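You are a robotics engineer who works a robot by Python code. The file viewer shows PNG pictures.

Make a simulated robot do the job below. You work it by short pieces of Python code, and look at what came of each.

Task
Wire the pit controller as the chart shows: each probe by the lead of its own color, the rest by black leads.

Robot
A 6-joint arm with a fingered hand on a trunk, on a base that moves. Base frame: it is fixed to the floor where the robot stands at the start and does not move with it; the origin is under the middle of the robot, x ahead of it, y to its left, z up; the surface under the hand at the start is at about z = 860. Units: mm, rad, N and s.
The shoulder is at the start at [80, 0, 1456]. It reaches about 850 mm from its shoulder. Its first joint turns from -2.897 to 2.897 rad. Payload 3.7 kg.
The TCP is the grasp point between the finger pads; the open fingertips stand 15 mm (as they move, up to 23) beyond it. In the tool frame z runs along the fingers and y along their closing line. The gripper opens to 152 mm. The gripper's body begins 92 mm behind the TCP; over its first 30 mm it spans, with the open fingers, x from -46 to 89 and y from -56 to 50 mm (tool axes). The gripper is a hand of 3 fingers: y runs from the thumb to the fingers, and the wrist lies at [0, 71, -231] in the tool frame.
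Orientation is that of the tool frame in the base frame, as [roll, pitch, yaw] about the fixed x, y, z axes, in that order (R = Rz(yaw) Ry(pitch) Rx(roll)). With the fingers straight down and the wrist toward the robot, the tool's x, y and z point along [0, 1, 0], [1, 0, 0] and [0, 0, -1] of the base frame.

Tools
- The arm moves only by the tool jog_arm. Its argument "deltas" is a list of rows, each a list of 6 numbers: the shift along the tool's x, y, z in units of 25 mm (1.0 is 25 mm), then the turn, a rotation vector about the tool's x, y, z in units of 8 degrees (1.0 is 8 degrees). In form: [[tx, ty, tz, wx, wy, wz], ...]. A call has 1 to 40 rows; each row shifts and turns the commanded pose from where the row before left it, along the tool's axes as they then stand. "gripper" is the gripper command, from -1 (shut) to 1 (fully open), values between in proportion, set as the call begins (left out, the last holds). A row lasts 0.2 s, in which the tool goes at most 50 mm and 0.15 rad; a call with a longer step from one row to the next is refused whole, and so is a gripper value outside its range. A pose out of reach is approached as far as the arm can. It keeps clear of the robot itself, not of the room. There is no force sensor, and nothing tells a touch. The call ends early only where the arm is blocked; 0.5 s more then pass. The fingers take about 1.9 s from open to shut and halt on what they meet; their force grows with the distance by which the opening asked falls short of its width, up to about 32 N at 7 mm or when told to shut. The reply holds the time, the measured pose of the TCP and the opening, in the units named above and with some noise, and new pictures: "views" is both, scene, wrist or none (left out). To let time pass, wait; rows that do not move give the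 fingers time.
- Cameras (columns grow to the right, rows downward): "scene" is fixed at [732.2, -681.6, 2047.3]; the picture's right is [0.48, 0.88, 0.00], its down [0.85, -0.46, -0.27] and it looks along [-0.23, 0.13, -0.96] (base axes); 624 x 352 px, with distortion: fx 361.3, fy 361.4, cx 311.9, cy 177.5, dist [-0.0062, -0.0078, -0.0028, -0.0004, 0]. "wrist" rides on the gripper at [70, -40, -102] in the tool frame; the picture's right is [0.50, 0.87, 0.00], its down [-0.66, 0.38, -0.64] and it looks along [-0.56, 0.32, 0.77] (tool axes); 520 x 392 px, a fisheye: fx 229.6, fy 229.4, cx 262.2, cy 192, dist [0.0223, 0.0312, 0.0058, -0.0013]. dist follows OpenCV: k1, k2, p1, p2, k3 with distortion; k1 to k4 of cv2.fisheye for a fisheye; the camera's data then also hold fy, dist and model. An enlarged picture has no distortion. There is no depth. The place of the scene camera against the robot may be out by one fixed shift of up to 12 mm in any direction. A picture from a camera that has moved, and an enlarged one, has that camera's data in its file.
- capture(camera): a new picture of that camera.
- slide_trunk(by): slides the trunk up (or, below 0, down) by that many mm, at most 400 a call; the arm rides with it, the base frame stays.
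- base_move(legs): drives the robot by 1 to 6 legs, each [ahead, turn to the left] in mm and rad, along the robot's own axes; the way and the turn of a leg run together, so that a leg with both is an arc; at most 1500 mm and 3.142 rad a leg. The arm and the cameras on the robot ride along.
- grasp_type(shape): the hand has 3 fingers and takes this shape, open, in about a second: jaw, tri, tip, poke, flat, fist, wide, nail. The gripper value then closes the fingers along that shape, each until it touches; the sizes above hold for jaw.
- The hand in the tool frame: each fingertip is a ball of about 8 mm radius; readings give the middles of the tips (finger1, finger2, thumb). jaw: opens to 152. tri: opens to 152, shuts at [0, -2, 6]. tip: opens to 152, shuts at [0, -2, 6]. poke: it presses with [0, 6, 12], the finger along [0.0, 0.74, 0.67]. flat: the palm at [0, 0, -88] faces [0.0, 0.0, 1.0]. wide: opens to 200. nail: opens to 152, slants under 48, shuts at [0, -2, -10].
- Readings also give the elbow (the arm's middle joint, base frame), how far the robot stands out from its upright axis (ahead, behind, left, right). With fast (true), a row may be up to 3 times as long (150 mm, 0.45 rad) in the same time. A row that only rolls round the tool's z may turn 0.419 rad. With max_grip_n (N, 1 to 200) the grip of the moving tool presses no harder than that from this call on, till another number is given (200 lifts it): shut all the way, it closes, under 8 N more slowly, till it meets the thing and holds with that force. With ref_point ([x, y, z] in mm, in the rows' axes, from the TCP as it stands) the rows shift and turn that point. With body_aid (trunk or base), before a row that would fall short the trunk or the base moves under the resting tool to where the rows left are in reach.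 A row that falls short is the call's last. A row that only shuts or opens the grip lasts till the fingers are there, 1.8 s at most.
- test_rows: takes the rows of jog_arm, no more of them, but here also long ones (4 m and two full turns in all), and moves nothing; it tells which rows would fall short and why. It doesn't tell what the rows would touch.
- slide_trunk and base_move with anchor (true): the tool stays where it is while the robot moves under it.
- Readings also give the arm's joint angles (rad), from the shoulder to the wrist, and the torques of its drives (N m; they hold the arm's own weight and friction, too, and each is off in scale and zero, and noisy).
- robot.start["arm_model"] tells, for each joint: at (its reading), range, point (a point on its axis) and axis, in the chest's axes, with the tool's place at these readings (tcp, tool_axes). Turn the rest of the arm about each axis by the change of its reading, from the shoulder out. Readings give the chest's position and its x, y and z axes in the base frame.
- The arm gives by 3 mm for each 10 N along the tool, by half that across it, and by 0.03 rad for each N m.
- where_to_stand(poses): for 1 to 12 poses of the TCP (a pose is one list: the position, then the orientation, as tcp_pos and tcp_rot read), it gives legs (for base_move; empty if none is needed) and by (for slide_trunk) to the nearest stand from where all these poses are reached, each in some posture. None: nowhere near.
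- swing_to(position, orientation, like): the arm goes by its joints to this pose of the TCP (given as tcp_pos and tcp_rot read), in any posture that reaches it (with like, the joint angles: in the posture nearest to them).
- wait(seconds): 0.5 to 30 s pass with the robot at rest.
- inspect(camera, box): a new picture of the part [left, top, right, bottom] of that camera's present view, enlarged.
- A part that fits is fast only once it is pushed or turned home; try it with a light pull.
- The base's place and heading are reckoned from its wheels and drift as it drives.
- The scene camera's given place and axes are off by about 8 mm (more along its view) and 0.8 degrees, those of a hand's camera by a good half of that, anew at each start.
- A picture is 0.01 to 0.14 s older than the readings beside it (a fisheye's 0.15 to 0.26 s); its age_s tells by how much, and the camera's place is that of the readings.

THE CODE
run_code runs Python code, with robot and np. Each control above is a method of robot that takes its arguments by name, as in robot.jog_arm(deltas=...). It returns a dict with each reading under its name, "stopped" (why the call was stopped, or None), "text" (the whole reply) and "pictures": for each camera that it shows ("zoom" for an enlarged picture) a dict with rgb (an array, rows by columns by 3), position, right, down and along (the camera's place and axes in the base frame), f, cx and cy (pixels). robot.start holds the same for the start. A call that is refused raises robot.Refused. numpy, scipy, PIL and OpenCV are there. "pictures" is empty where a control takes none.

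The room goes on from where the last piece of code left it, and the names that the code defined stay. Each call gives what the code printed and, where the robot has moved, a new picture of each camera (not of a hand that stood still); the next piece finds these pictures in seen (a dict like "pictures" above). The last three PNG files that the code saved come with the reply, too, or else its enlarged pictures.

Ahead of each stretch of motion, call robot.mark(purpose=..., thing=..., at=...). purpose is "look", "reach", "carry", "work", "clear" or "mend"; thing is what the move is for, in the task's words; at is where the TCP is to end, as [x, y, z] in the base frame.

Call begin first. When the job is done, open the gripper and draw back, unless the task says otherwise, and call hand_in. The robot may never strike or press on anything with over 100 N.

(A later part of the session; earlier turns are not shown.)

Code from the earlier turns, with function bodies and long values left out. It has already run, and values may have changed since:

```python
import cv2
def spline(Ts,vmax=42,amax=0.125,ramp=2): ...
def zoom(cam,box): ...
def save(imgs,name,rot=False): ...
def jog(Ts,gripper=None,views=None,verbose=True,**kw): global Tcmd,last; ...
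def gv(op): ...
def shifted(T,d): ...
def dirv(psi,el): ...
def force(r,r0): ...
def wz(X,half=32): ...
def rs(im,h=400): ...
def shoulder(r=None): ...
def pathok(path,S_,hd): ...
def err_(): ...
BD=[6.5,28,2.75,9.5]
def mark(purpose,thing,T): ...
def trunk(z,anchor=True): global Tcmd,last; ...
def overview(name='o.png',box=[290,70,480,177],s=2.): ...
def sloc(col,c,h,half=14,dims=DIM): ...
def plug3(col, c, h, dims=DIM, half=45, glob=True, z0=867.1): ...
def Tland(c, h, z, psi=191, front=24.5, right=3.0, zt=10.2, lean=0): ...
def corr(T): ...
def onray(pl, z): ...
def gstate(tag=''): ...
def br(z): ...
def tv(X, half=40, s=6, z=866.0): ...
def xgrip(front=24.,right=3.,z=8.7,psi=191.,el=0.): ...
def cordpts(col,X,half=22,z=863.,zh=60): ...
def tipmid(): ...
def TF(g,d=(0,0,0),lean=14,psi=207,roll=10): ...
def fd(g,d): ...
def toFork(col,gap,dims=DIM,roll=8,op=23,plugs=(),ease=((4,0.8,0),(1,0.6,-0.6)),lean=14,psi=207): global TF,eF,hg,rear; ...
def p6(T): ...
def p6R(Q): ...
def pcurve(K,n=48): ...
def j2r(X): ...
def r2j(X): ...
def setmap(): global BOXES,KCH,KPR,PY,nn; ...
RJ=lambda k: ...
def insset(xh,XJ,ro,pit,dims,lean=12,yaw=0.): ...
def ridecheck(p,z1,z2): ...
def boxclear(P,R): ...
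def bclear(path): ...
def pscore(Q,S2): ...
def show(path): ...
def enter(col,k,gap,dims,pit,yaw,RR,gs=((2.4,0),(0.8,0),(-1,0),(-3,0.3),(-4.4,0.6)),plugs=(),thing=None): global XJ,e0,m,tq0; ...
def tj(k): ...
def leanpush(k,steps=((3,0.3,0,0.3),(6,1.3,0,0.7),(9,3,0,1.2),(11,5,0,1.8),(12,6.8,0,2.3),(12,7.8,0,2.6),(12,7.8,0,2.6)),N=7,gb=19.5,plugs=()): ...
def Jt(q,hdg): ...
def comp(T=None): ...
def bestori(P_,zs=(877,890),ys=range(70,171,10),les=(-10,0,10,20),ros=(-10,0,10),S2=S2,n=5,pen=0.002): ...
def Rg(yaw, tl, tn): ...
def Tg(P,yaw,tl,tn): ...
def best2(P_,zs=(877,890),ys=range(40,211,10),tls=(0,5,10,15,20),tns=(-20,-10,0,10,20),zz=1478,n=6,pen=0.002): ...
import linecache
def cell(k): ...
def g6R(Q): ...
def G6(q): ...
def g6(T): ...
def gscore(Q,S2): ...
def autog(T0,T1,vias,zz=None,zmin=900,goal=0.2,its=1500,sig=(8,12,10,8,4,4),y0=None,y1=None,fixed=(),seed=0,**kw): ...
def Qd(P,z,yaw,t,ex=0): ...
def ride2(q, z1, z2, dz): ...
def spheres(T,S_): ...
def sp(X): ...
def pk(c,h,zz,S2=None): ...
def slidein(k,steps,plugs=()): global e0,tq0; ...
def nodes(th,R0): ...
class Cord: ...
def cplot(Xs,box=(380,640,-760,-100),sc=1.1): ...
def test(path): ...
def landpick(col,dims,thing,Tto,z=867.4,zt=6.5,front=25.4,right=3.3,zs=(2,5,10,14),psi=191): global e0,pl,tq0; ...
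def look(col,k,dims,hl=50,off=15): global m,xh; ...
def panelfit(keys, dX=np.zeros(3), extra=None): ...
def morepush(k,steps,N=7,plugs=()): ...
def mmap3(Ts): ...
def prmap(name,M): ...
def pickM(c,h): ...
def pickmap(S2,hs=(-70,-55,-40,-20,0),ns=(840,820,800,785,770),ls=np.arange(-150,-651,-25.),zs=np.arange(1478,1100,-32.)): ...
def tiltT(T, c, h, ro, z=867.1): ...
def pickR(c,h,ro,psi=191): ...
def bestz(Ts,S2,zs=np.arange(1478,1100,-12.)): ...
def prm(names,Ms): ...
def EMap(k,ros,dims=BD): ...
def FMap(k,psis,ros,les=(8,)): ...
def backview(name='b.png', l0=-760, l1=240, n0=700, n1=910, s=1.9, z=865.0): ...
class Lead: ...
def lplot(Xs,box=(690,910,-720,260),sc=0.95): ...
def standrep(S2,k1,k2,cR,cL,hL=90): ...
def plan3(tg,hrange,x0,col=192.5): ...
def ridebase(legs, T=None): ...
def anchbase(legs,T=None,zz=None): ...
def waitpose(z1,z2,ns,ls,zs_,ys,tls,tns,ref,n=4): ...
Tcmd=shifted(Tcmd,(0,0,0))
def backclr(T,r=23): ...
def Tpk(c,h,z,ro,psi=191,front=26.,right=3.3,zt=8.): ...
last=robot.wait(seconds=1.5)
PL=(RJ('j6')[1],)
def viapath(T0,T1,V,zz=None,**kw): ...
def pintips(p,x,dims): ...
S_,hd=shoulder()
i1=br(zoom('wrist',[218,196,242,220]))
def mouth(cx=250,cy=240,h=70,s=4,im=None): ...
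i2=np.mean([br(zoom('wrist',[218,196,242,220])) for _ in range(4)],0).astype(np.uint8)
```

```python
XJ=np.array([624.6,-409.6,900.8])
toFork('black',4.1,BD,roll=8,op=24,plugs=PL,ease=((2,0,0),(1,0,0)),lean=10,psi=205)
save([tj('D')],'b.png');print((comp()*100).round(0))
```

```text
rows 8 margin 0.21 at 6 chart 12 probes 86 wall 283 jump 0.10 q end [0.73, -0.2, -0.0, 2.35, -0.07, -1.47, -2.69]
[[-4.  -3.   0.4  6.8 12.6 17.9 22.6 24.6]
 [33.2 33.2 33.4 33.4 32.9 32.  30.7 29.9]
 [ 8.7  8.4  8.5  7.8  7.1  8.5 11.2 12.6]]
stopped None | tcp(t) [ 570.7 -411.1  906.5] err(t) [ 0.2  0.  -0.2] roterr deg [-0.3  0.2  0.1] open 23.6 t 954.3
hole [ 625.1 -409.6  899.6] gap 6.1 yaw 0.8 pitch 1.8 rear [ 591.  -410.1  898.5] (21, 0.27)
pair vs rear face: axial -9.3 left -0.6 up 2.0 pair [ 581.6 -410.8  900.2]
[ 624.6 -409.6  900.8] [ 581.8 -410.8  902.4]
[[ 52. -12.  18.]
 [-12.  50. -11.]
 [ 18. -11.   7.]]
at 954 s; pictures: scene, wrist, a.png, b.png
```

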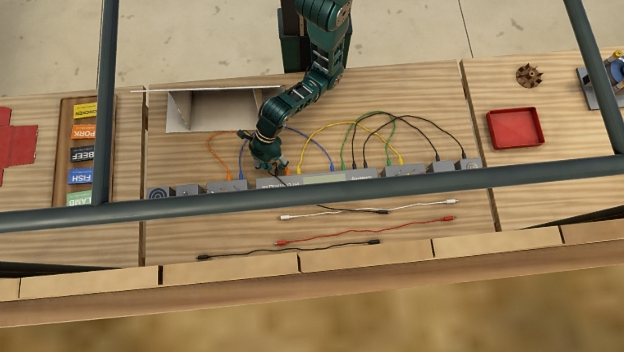

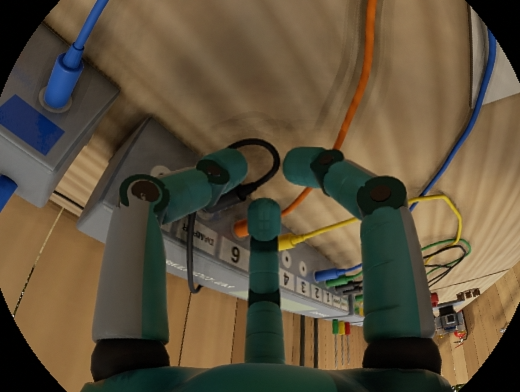

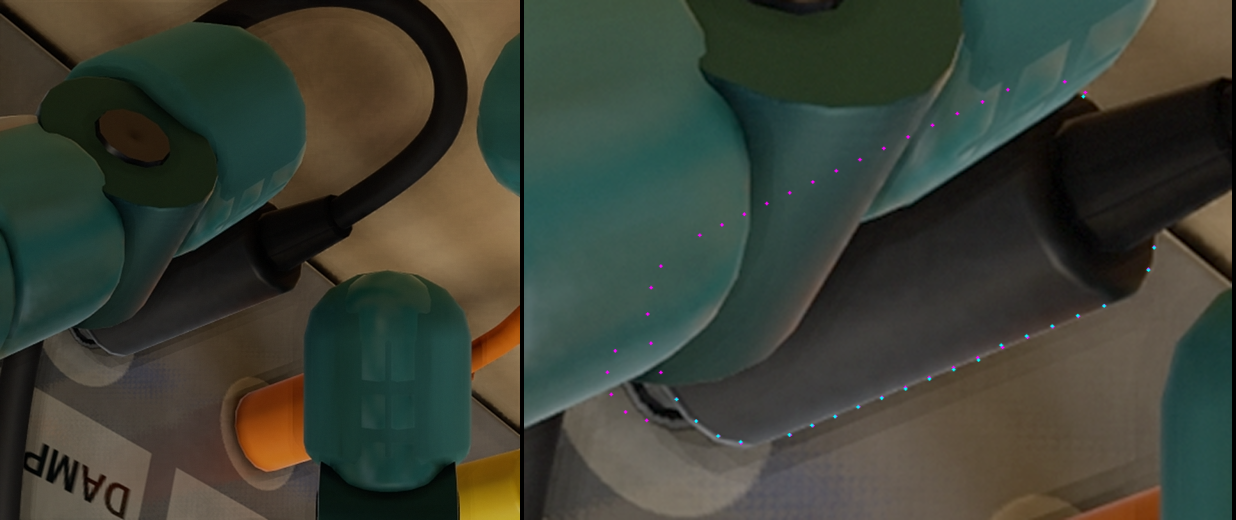

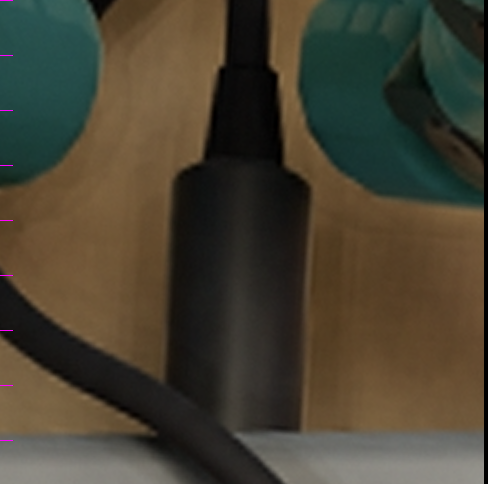

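```python
d=np.array([0,3.2,-2.8])
jog([TF(7.5,d*[1,1,0.5]),TF(6,d)],verbose=False)
jog([TF(5.5,d),TF(4.5,d),TF(4,d)],gripper=gv(5),max_grip_n=20,verbose=False);gstate();print(tipmid(),err_())
save([br(zoom('wrist',[195,150,295,250]))[:484],tj('D')],'a.png')
```

```text
open 7.9 tips [[5.7, 2.8, 3.2], [-5.2, 3.1, 2.6], [-0.7, -10.8, 4.8]] d23 14.8 z 903.0 err -0.9
[ 578.8 -409.2  899.8] [-1.6  0.4 -0.9]
at 957 s; pictures: scene, wrist, a.png
```

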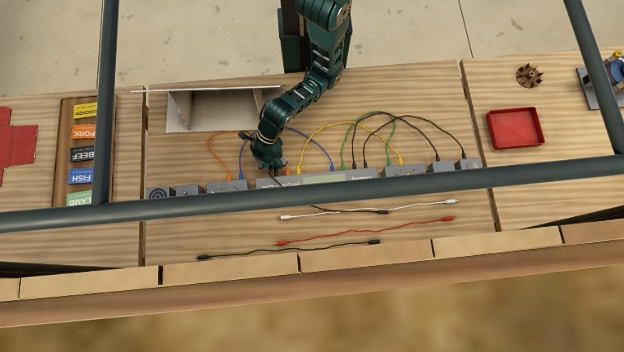

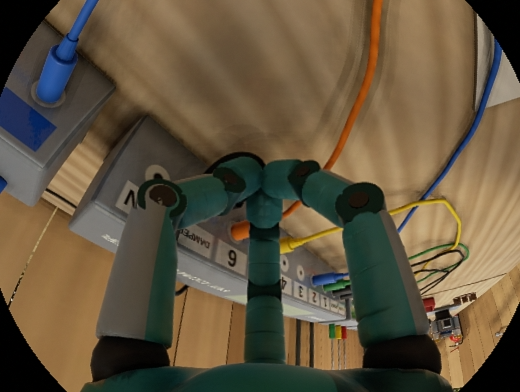

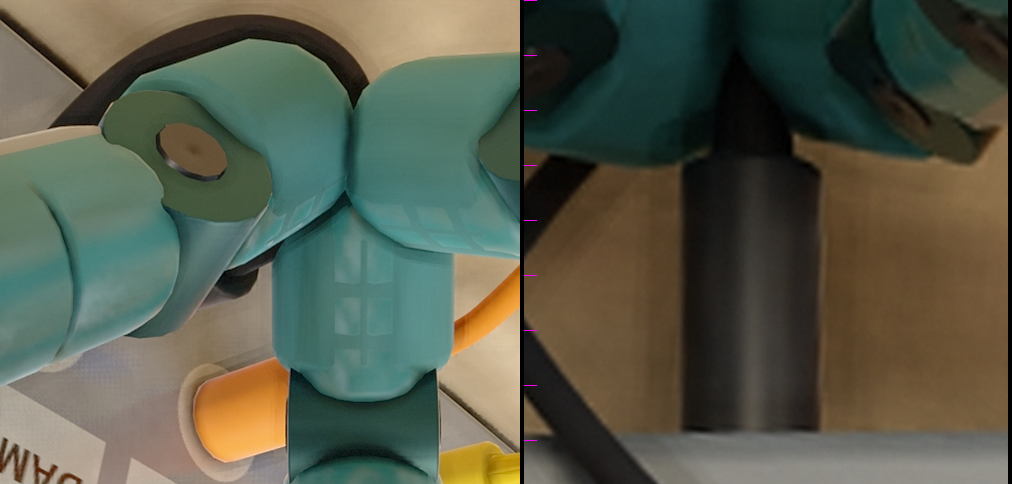

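```python
tq0=last['joint torques'];e0=err_();t0=tipmid()
gs=(1,-3,-7,-11,-15,-18,-19,-19)
path=[TF(g,fd(g,d)+[0,np.interp(-g,[0,20],[0.6,-1.0]),0]) for g in gs];assert show(path)
jog(path,gripper=gv(5),verbose=False)
print('F',force(last,tq0),'err',err_()-e0,'tips',t0,tipmid(),last['fingertips'])
save([br(zoom('wrist',[195,150,295,250]))[:484],tj('D')],'a.png')
```

```text
rows 8 margin 0.22 at 0 chart 18 probes 78 wall 274 jump 0.01 q end [0.64, -0.14, -0.0, 2.3, -0.12, -1.49, -2.63]
F [20.2 -0.3  2.8] err [-11.4   0.8  -2.5] tips [ 578.8 -409.2  899.8] [ 591.2 -407.3  900.3] [[7.5, 4.4, 5.9], [-8.3, 4.9, 6.3], [0.2, -10.3, 6.1]]
at 960 s; pictures: scene, wrist, a.png
```

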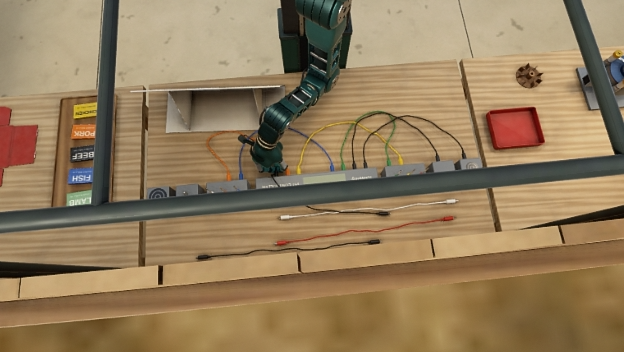

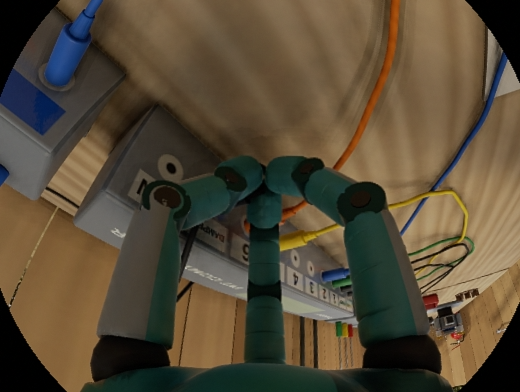

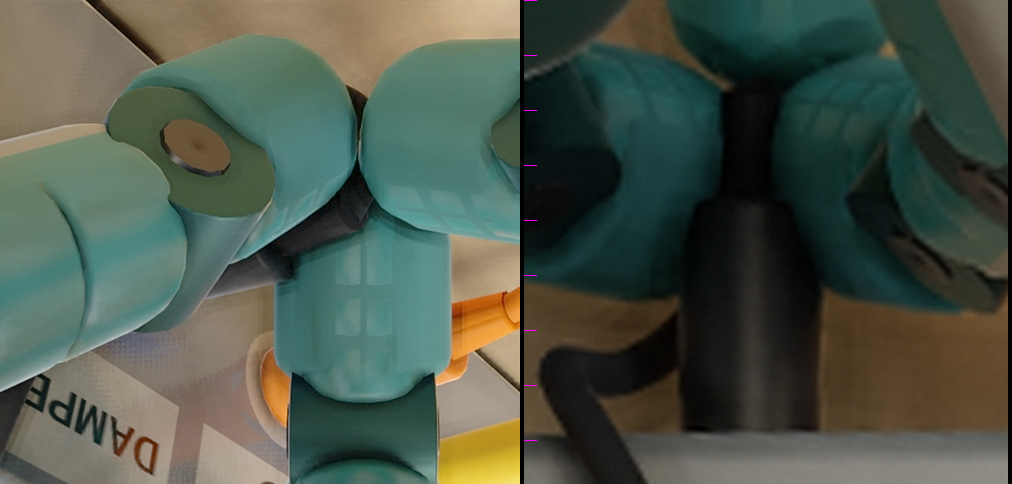

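```python
path=[TF(g,fd(g,d)+[0,-1.1,0]) for g in (-21,-23,-23.5,-23.5)];assert show(path)
jog(path,gripper=gv(5),verbose=False)
print('F',force(last,tq0),'err',err_()-e0,'tips',t0,tipmid(),last['fingertips'])
save([br(zoom('wrist',[195,150,295,250]))[:484],tj('D')],'a.png')
```

```text
rows 4 margin 0.28 at 0 chart 27 probes 75 wall 270 jump 0.01 q end [0.62, -0.12, -0.0, 2.29, -0.13, -1.51, -2.61]
F [26.4  0.9  6.1] err [-15.4   1.   -4. ] tips [ 578.8 -409.2  899.8] [ 591.6 -407.2  900.5] [[8.3, 4.1, 4.1], [-8.3, 4.9, 6.3], [0.2, -10.3, 6.1]]
at 961 s; pictures: scene, wrist, a.png
```

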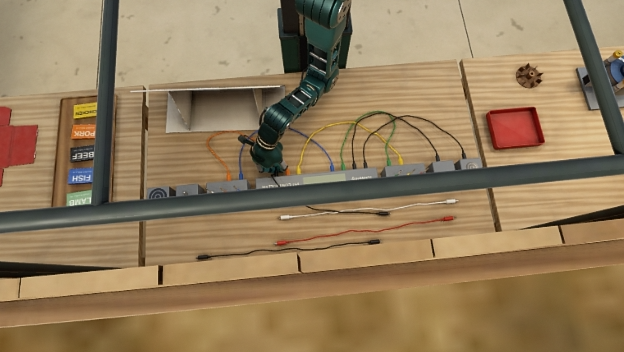

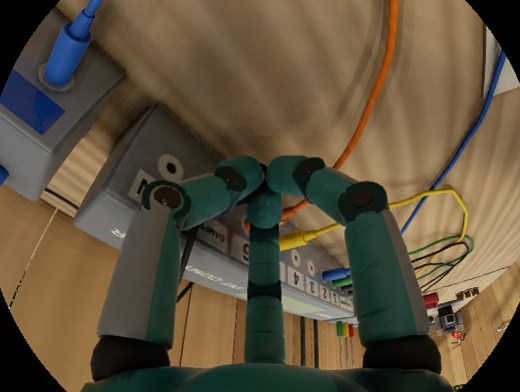

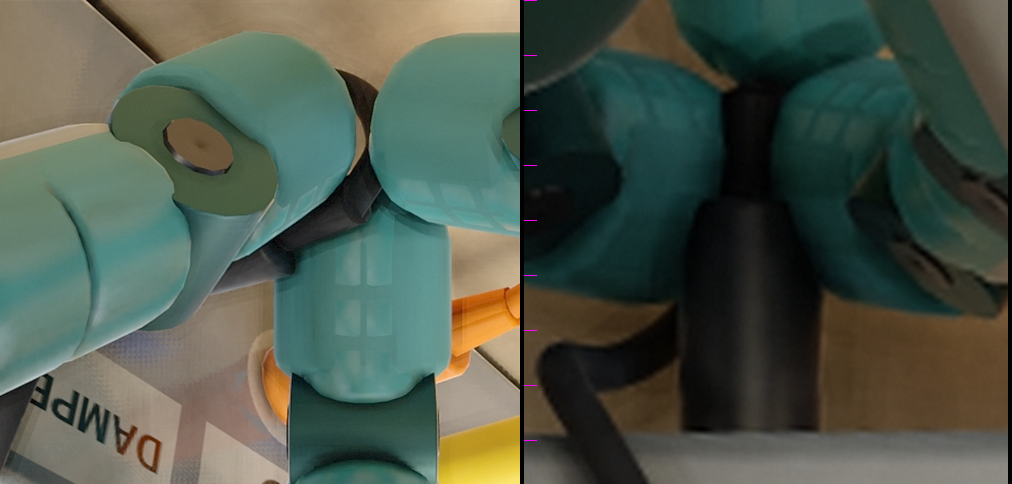

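```python
T0=Tcmd.copy();jog([shifted(T0,x) for x in((0,0,-0.8),(0,-0.2,-1.6),(0,-0.3,-2.0),(0,-0.3,-2.0))],gripper=gv(5),verbose=False)
print('F',force(last,tq0),'err',err_()-e0,tipmid(),last['fingertips']);save([br(zoom('wrist',[195,150,295,250]))[:484],tj('D')],'a.png')
```

```text
F [28.  -0.7  2.9] err [-15.5   0.9  -2.1] [ 591.5 -407.6  900.4] [[8.8, 5.0, 5.8], [-8.3, 4.9, 6.3], [0.2, -10.3, 6.1]]
at 962 s; pictures: scene, wrist, a.png
```

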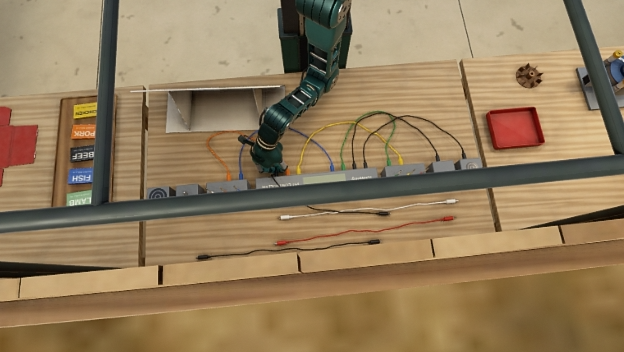

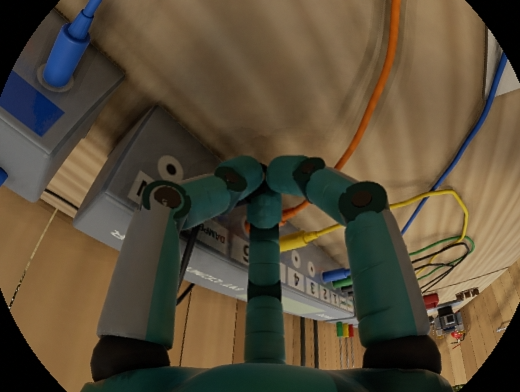

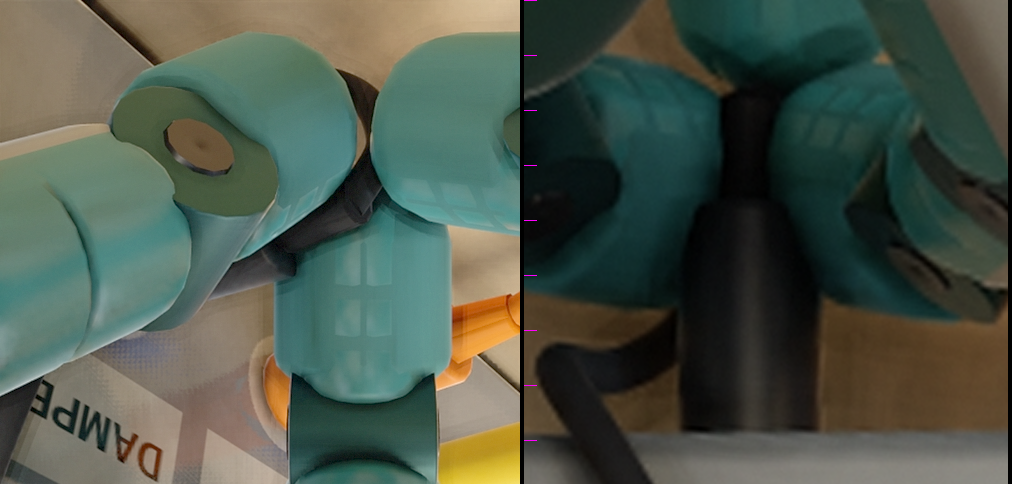

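```python
d2=d+[0,-0.5,-1.5]
Tb=G6([566,-392,955,205,6,2]);mark('clear','black lead plug in the DAMPER jack',Tb)
jog([TF(g,fd(g,d2)) for g in(-18,-12,-7)],gripper=gv(5),verbose=False)
T2=TF(-4,d2+[0,0,2.0]);path=[TF(-6,d2+[0,0,1.2]),T2]+spline([T2,TF(0,d2+[0,0,9]),Tb],vmax=14,ramp=1);assert show(path)
jog(path,gripper=gv(28))
save([tj('D'),rs(br(wz(XJ+[-8,0,0],24)),484)],'a.png')
overview('o.png',box=[175,105,485,280],s=2.6)
```

```text
rows 8 margin 0.03 at 7 chart 17 probes 86 wall 287 jump 0.06 q end [0.51, -0.16, -0.0, 2.53, -0.32, -1.71, -2.64]
stopped None | tcp(t) [ 565.2 -391.7  954.9] err(t) [-0.8  0.3 -0.1] roterr deg [-0.1  0.1  0. ] open 28.6 t 964.7
at 965 s; pictures: scene, wrist, a.png, o.png
```

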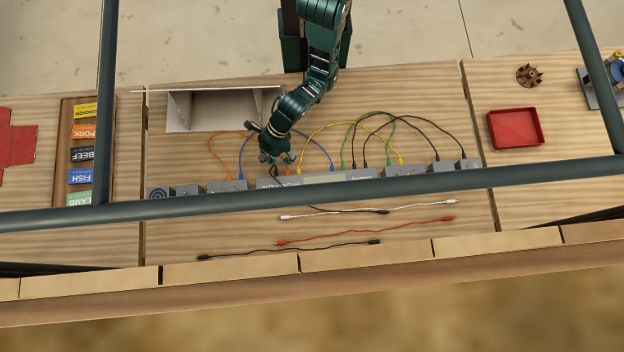

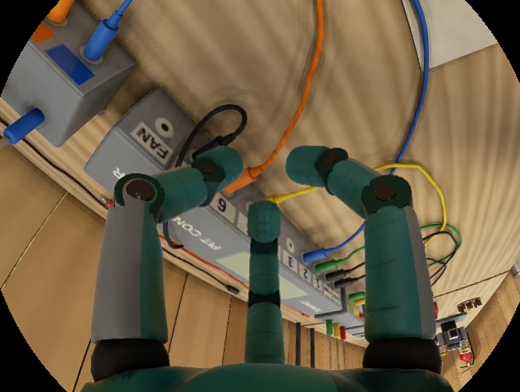

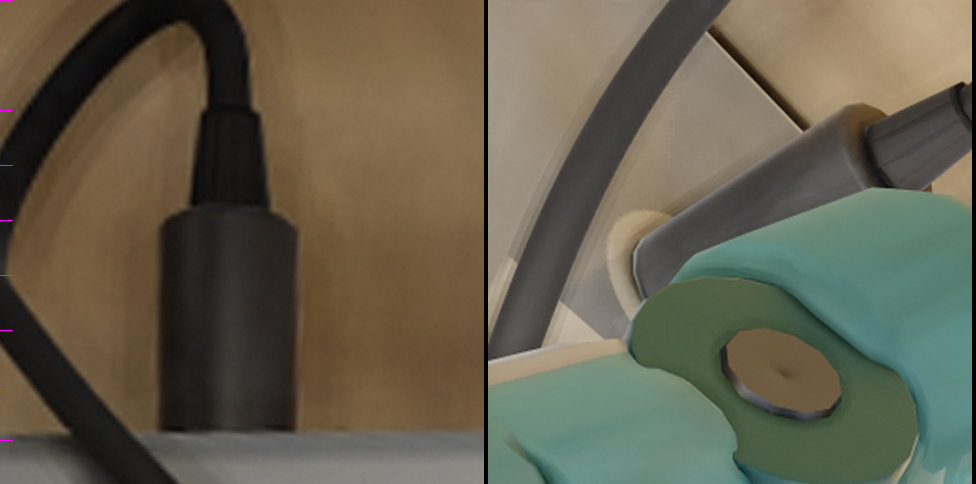

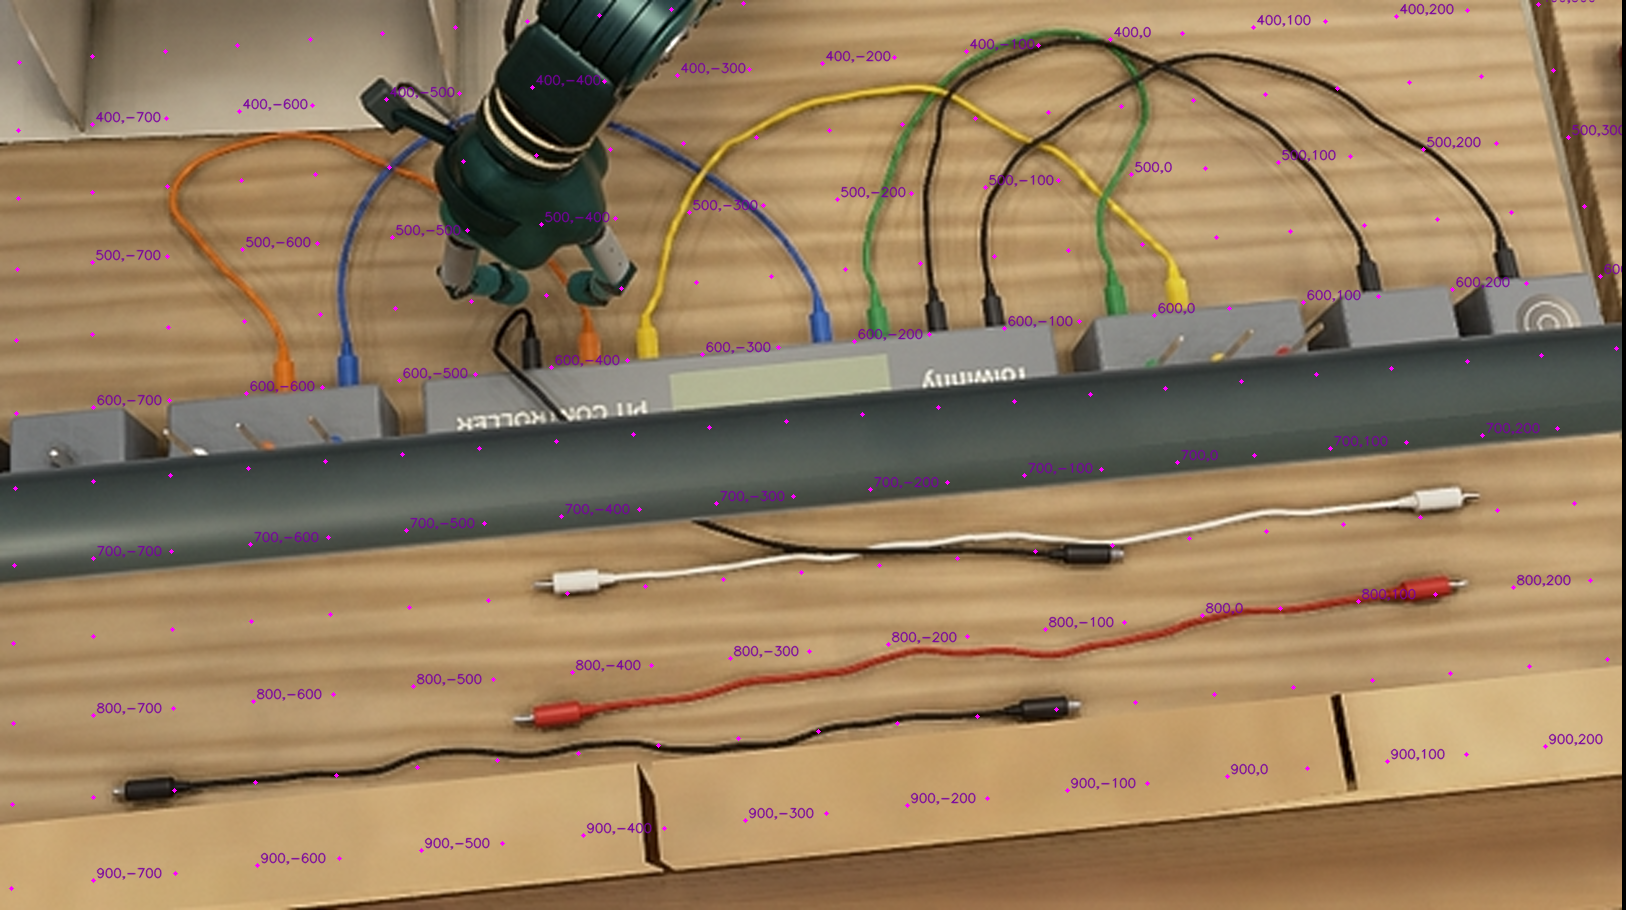

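```python
save([tv((757,-75),70,6.5)],'a.png')
```

```text
at 965 s; pictures: a.png
```

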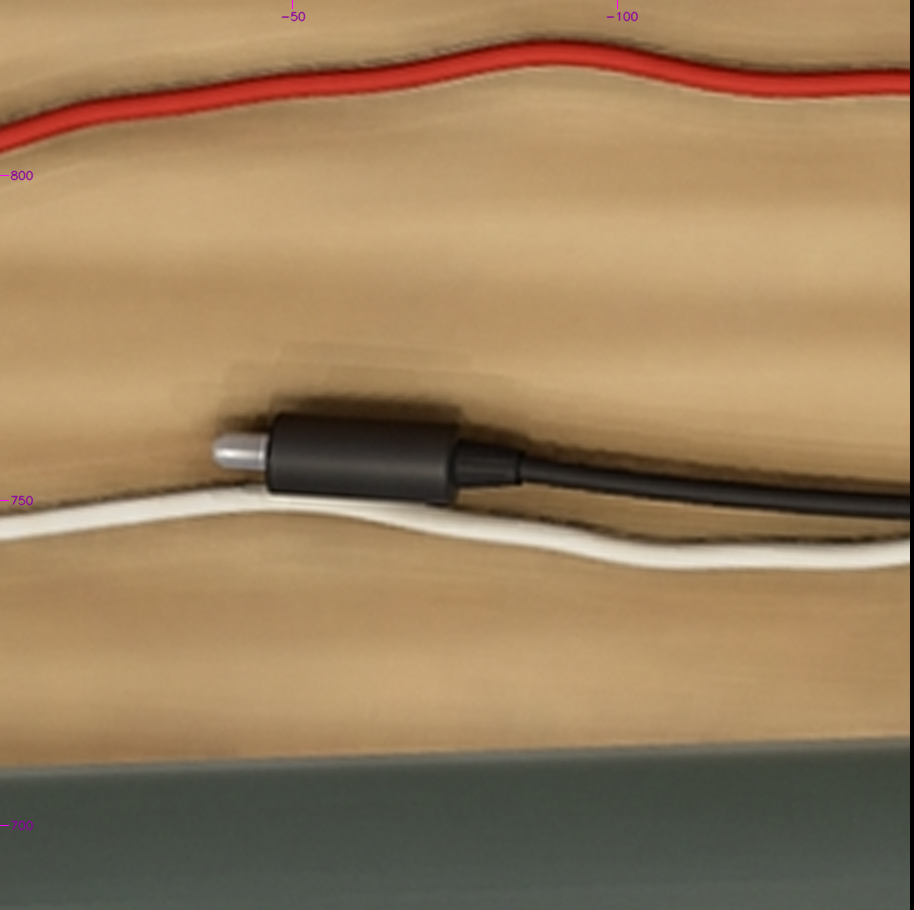

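```python
cL,hL,im=sloc('black',(756.3,-60.5),87,dims=BD);print(cL,hL)
piv=np.array([750.5,-150.])
def swept(a,c=None,h=None):
    c=np.array(cL if c is None else c)[:2];h=hL if h is None else h;r=np.radians(-a);R2=np.array([[np.cos(r),-np.sin(r)],[np.sin(r),np.cos(r)]]);return piv+R2@(c-piv),h-a
for a in(0,8,15,20):
    c_,h_=swept(a);Ts=[Tland(c_,h_,867.1,psi,26.3,0,zt) for psi,zt in((196,15.5),(191,8),(191,30))]
    print(a,c_.round(0),round(h_),'best %.2f@%d'%bestz(Ts,S_),[(zz,np.round(pathok(Ts,np.r_[S_[:2],zz],hd)[0].min(),2),pathok(Ts,np.r_[S_[:2],zz],hd)[2].min().round(0)) for zz in(1400,1440,1478)],round(backclr(Ts[0])),bclear(Ts).round(0))
standrep(S_[:2],'D','Dbox',(783,-606),(780,-63),72)
```

```text
black scene centre [756.8 -61.1] heading 84.8 (39, 0.12) (region [755.9 -61.4] 85.4 )
[756.8 -61.1] 86.39037665482955
0 [757. -61.] 86 best 0.15@1478 [(1400, np.float64(0.09), np.float64(32.0)), (1440, np.float64(0.11), np.float64(32.0)), (1478, np.float64(0.15), np.float64(32.0))] 16 [19. 23. 23.]
8 [769. -63.] 78 best 0.34@1478 [(1400, np.float64(0.24), np.float64(37.0)), (1440, np.float64(0.29), np.float64(37.0)), (1478, np.float64(0.34), np.float64(37.0))] 32 [36. 39. 39.]
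15 [780. -66.] 71 best 0.50@1478 [(1400, np.float64(0.38), np.float64(38.0)), (1440, np.float64(0.43), np.float64(38.0)), (1478, np.float64(0.5), np.float64(38.0))] 43 [46. 42. 42.]
20 [787. -69.] 66 best 0.60@1478 [(1400, np.float64(0.47), np.float64(40.0)), (1440, np.float64(0.53), np.float64(40.0)), (1478, np.float64(0.6), np.float64(40.0))] 45 [49. 45. 45.]
stand [ 350.3 -244.6]
  R [(6, '-0.01@1262', 23), (8, '0.04@1286', 22), (10, '0.05@1310', 20), (12, '0.12@1322', 19)]
  D [(12, '0.24@1370'), (16, '0.18@1370'), (20, '0.14@1358'), (24, '0.11@1358')] [(205, 0, '0.15@1358'), (205, 10, '0.16@1346'), (202, 5, '0.18@1370')]
  L 0.59@1478
  Dbox [(15, '0.06@1478'), (17, '0.16@1478'), (19, '0.15@1478'), (21, '0.16@1466'), (23, '0.14@1454'), (25, '0.06@1442'), (27, '-0.01@1430')] [(10, -10, '0.32@1478'), (15, -10, '0.20@1478'), (10, 0, '0.22@1430'), (15, 0, '0.25@1454')]
at 965 s; pictures: 2121_zoom.png
```

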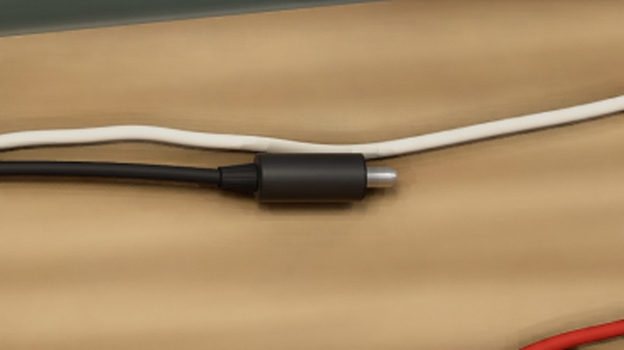

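```python
ks=[i for i in range(1,620) if ('code%d'%i) in linecache.cache or ('<code%d>'%i) in linecache.cache]
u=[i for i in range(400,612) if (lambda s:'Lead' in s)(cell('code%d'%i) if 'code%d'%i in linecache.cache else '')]
print(u)
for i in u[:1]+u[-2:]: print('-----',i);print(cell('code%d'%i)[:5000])
```

```text
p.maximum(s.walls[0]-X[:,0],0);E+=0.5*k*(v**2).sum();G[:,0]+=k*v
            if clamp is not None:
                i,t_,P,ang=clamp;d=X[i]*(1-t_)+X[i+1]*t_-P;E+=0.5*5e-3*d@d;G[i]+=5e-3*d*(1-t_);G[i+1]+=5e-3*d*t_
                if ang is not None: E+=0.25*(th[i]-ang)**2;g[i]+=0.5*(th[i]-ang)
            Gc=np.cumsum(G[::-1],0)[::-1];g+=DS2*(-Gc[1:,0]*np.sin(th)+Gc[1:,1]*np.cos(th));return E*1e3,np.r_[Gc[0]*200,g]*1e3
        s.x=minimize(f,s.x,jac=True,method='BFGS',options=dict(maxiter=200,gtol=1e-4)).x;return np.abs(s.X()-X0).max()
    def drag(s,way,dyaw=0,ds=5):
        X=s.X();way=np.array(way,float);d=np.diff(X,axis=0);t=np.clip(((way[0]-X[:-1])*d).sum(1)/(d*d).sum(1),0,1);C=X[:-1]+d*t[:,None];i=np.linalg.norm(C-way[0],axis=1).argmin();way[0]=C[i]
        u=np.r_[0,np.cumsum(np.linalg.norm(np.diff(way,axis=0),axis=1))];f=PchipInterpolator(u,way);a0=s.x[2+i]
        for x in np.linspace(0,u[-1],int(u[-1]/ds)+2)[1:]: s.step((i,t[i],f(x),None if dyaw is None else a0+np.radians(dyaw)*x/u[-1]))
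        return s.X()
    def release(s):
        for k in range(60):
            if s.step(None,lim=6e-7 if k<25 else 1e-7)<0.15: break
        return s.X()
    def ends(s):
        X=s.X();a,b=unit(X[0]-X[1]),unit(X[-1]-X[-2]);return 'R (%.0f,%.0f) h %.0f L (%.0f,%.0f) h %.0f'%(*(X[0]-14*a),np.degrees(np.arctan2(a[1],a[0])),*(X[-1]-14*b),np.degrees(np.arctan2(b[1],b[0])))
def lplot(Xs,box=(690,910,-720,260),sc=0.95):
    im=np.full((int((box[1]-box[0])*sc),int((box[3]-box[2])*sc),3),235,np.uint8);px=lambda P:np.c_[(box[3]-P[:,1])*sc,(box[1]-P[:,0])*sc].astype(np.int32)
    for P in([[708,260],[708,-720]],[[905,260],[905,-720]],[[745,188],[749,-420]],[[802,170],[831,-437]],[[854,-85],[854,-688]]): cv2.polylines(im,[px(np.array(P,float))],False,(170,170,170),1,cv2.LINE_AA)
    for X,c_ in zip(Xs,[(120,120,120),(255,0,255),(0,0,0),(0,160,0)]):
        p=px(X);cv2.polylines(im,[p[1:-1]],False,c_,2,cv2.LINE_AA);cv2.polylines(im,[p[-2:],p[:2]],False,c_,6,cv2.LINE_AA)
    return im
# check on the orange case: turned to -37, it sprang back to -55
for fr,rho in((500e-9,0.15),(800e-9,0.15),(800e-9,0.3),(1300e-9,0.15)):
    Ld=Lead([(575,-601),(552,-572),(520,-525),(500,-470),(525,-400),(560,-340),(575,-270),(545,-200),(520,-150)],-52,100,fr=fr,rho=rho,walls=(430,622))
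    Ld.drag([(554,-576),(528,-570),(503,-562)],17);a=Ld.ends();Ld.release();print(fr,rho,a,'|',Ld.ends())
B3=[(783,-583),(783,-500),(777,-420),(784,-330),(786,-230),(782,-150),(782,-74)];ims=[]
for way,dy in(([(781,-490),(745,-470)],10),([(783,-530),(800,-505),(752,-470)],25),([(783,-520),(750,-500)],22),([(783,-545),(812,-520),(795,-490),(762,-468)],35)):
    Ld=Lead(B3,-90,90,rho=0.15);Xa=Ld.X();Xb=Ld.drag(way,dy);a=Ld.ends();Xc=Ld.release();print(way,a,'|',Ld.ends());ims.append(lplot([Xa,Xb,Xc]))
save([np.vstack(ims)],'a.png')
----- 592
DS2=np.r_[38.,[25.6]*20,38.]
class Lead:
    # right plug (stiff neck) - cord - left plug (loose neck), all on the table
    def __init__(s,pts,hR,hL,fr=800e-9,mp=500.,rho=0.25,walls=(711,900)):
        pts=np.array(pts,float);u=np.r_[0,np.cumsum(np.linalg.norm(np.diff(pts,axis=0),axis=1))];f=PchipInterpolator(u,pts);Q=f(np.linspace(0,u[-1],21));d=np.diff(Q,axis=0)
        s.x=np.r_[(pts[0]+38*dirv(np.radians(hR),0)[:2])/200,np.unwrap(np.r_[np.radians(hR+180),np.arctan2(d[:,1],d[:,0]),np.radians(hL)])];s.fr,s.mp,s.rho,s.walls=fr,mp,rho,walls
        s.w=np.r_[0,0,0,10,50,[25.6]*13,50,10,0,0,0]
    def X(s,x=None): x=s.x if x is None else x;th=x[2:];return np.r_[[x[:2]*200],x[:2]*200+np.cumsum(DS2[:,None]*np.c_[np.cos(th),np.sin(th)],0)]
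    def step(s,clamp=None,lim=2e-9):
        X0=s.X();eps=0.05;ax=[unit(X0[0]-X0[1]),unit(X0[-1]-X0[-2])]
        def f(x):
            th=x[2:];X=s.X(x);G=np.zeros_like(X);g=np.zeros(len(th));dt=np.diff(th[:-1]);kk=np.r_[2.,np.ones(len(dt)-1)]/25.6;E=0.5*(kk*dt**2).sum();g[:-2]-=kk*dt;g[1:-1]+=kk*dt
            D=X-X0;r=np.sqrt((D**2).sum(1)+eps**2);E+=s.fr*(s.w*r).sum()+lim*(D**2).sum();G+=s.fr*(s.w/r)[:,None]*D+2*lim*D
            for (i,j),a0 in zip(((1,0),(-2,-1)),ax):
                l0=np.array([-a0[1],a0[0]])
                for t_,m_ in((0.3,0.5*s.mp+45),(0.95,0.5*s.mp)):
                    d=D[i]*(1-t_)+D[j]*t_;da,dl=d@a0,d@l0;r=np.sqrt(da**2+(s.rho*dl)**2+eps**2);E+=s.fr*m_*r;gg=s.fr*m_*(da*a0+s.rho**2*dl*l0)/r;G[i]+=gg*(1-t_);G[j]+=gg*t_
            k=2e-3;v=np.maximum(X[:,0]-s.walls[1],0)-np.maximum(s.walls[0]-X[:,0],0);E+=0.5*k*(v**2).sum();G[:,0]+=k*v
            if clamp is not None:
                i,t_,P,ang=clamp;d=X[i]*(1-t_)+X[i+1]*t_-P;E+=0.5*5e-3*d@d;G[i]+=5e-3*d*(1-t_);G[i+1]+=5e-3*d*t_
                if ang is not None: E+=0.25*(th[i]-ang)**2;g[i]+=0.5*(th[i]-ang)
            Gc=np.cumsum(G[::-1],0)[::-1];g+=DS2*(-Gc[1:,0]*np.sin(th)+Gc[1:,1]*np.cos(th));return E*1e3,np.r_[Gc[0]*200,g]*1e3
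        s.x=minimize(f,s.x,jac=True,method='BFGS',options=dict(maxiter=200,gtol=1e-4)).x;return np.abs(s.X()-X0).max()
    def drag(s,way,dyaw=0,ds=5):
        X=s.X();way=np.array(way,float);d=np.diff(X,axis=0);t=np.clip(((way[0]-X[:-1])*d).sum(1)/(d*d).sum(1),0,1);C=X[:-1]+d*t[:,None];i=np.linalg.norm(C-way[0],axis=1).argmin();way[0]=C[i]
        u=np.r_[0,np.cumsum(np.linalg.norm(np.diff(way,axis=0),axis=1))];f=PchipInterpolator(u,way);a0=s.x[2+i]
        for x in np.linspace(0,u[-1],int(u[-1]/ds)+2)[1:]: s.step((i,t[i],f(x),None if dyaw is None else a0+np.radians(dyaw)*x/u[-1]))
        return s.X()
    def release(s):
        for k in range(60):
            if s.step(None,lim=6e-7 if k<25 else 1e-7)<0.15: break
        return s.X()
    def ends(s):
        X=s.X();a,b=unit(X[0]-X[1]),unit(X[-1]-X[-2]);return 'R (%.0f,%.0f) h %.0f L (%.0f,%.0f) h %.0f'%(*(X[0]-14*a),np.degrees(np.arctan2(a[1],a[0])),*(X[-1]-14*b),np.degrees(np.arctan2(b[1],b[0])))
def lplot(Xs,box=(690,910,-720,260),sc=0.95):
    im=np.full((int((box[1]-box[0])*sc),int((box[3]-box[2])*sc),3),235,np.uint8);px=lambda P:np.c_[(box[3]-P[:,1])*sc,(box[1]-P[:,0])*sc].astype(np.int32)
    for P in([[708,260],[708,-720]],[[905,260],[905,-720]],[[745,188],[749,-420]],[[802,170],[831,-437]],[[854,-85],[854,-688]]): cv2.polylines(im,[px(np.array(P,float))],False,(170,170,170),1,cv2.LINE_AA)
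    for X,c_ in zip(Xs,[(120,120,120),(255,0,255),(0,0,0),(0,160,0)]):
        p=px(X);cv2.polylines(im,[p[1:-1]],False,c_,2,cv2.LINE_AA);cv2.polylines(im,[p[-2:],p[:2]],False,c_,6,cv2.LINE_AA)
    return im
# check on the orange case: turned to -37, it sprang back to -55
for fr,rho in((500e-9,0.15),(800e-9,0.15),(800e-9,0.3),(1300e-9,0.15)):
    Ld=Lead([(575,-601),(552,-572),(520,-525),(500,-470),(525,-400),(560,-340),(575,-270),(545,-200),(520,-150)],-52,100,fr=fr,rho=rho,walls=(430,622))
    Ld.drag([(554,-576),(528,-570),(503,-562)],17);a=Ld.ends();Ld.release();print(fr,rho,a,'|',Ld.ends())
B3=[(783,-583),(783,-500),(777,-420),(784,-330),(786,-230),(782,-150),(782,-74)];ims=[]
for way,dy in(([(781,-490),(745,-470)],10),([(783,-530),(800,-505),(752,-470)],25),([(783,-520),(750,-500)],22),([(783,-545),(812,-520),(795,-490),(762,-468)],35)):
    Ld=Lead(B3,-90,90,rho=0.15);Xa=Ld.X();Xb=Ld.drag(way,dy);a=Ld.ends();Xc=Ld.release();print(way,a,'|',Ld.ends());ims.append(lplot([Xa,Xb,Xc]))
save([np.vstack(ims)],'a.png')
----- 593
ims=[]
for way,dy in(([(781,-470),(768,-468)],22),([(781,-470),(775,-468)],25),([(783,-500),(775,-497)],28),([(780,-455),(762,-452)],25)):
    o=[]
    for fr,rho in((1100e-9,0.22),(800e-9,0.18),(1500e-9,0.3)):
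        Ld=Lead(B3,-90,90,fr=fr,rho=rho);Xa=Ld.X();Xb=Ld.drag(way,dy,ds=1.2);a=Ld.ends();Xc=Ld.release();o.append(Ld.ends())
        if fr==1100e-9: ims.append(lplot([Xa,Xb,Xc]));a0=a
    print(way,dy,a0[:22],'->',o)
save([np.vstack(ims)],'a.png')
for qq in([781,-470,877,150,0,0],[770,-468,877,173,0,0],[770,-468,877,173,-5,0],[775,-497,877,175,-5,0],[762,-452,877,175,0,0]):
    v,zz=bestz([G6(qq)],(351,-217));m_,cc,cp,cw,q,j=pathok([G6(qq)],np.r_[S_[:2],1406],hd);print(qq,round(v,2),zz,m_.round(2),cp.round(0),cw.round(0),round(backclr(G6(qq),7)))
at 965 s; pictures: none, as the robot has not moved
```

```python
Th=Tland(cL,hL,867.1,195,26.3,1.5,27);print(g6(Th).round(1))
Tup=shifted(Tcmd,(0,0,1478-S_[2]))
pathA=viapath(Tup,Th,[[660,-270,1035,228,3,0],[745,-130,965,266,0,0],[757,-78,915,280,0,0]],zz=1478,vmax=38,ramp=2)
print(pathok(pathA,np.r_[S_[:2],1478],hd)[0].round(2))
```

```text
[754.5 -73.2 894.1 281.4  -0.   -0. ]
000000001111111222222333333444444444433333333222222211111111 min 0.03
box [114, 116, 107, 97, 88, 78, 68, 57, 48, 43, 42, 34, 28, 23, 18] margin 0.04 chart 68 probes 35 wall 68
[0.  0.1 0.1 0.2 0.3 0.3 0.4 0.5 0.4 0.3 0.3 0.2 0.2 0.2 0.2]
at 965 s; pictures: none, as the robot has not moved
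```

```python
mark('reach','black lead for DAMPER, left plug',Tland(*swept(15),867.1,191,26.3,3.3,8))
trunk(1478,anchor=False);S_,hd=shoulder()
pathA=viapath(Tcmd,Th,[[660,-270,1035,228,3,0],[745,-130,965,266,0,0],[757,-78,915,280,0,0]],vmax=38,ramp=2);test(pathA)
jog(pathA,gripper=gv(29))
pl=plug3('black',cL,hL,BD,glob=True);save([pl['im'],br(zoom('wrist',[200,130,320,250]))],'a.png')
```

```text
trunk [ 349.4 -242.3 1478.2] stopped None tool moved [ -0.8   0.6 113. ]
000000011111111222222333333444444444433333333222222211111111 min 0.04
box [114, 116, 107, 97, 88, 78, 68, 57, 48, 43, 42, 34, 28, 23, 18] margin 0.05 chart 68 probes 35 wall 68
every row is in reach | fingertips at the last pose, as now bent (base frame): [[648.0, -381.0, 887.0], [656.0, -343.0, 887.0], [686.0, -369.0, 887.0]]
stopped None | tcp(t) [752.  -71.9 893.9] err(t) [-2.5  1.4 -0.2] roterr deg [-0.   0.1 -0.2] open 28.5 t 970.2
black (758.3,-67.8,866.5) h 85.0 | in tool: front 18.7 right 6.0 z 27.3 psi 196.2 (34, 0.21)
at 970 s; pictures: scene, wrist, a.png
```

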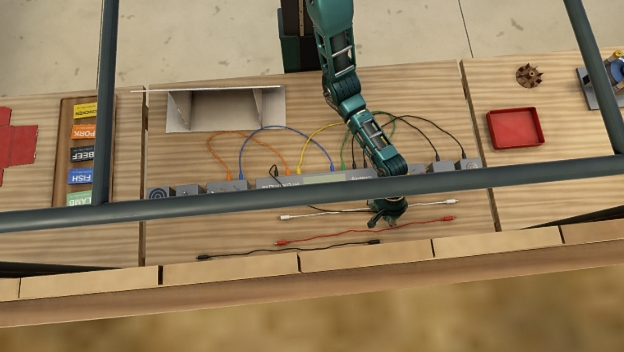

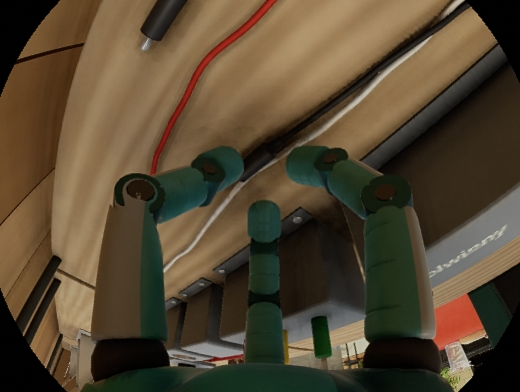

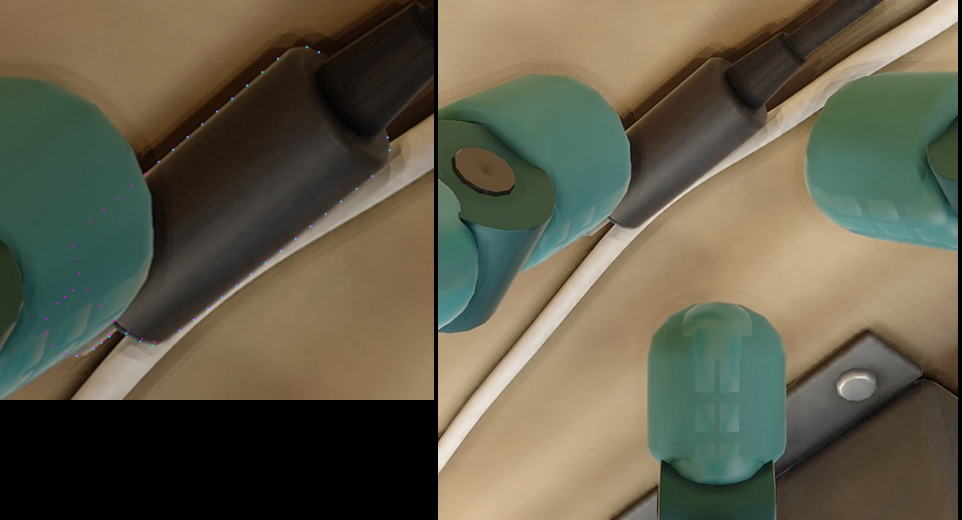

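```python
c0=onray(pl,866.8);h0=pl['h'];piv=c0-90*dirv(np.radians(h0),0)[:2];tq0=last['joint torques'];e0=err_()
def Tsw(a,right,zt,front=30.,psi=195): c_,h_=swept(a,c0,h0);return Tland(c_,h_,866.8,psi,front,right,zt)
Ts=[Tcmd.copy()]+[corr(T) for T in(Tsw(0,1.0,20),Tsw(0,0.5,15.6))]
path=spline(Ts,vmax=7,ramp=1)+[corr(Tsw(a,-2.6,15.6)) for a in(0,1.5,3.5,5.5,7)];assert show(path)
jog(path);print(force(last,tq0),err_()-e0)
pl=plug3('black',*swept(7,c0,h0),BD,glob=True);save([pl['im'],br(zoom('wrist',[200,130,320,250]))],'a.png')
```

```text
rows 9 margin 0.14 at 1 chart 107 probes 37 wall 62 jump 0.05 q end [-0.41, 0.26, 0.0, 1.28, -0.29, -0.89, -2.68]
stopped None | tcp(t) [770.2 -87.5 880.8] err(t) [-0.8 -0.4 -1.8] roterr deg [ 0.1 -0.1  0.1] open 28.5 t 972.3
[-0.8 -0.5  0.7] [ 1.7 -1.7 -1.6]
black (769.0,-69.9,865.9) h 86.5 | in tool: front 31.5 right -2.3 z 14.9 psi 186.8 (28, 0.41)
at 972 s; pictures: scene, wrist, a.png
```

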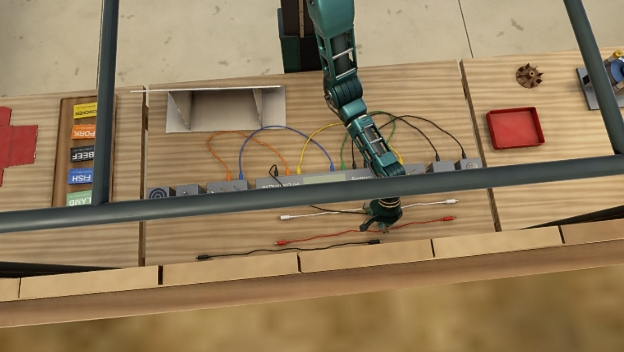

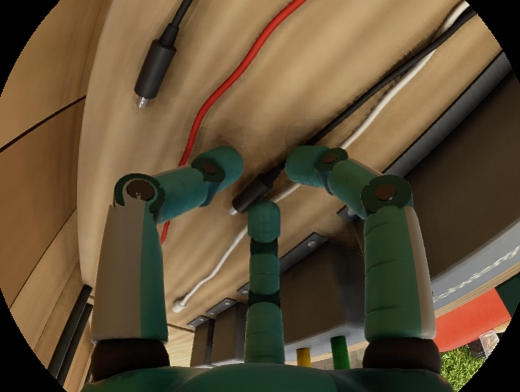

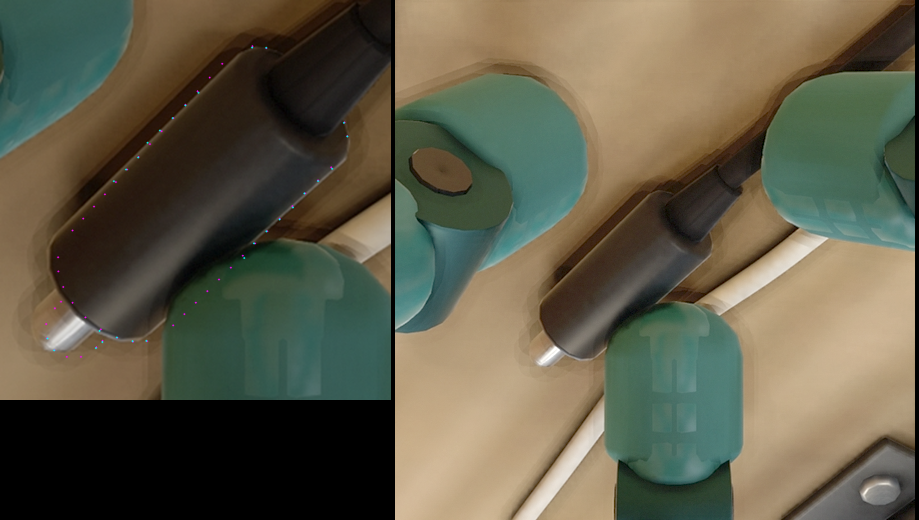

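```python
path=[corr(Tsw(a,-2.6,15.4,front=29)) for a in(8.5,11,13.5,15.5,16.5)];assert show(path)
jog(path);print(force(last,tq0),err_()-e0)
pl=plug3('black',*swept(16.5,c0,h0+5),BD,glob=True);save([pl['im'],br(zoom('wrist',[200,130,320,250])),rs(tv((770,-75),50,5),520)],'a.png')
print(cordpts('white',(750,-75)))
```

```text
rows 5 margin 0.37 at 0 chart 119 probes 52 wall 64 jump 0.06 q end [-0.43, 0.31, 0.0, 1.21, -0.42, -0.94, -2.46]
stopped None | tcp(t) [780.3 -88.5 882.8] err(t) [-1.  -0.2 -1.2] roterr deg [ 0.   0.2 -0. ] open 28.5 t 973.7
[-1.6 -0.8  3.4] [ 1.5 -1.5 -1. ]
black (781.3,-71.9,866.2) h 79.0 | in tool: front 30.6 right -2.0 z 16.5 psi 184.4 (22, 0.36)
cord at [749.2 -74.8] dir 79 2636
(array([749.2, -74.8]), np.float64(79.08252182485327))
at 974 s; pictures: scene, wrist, a.png
```

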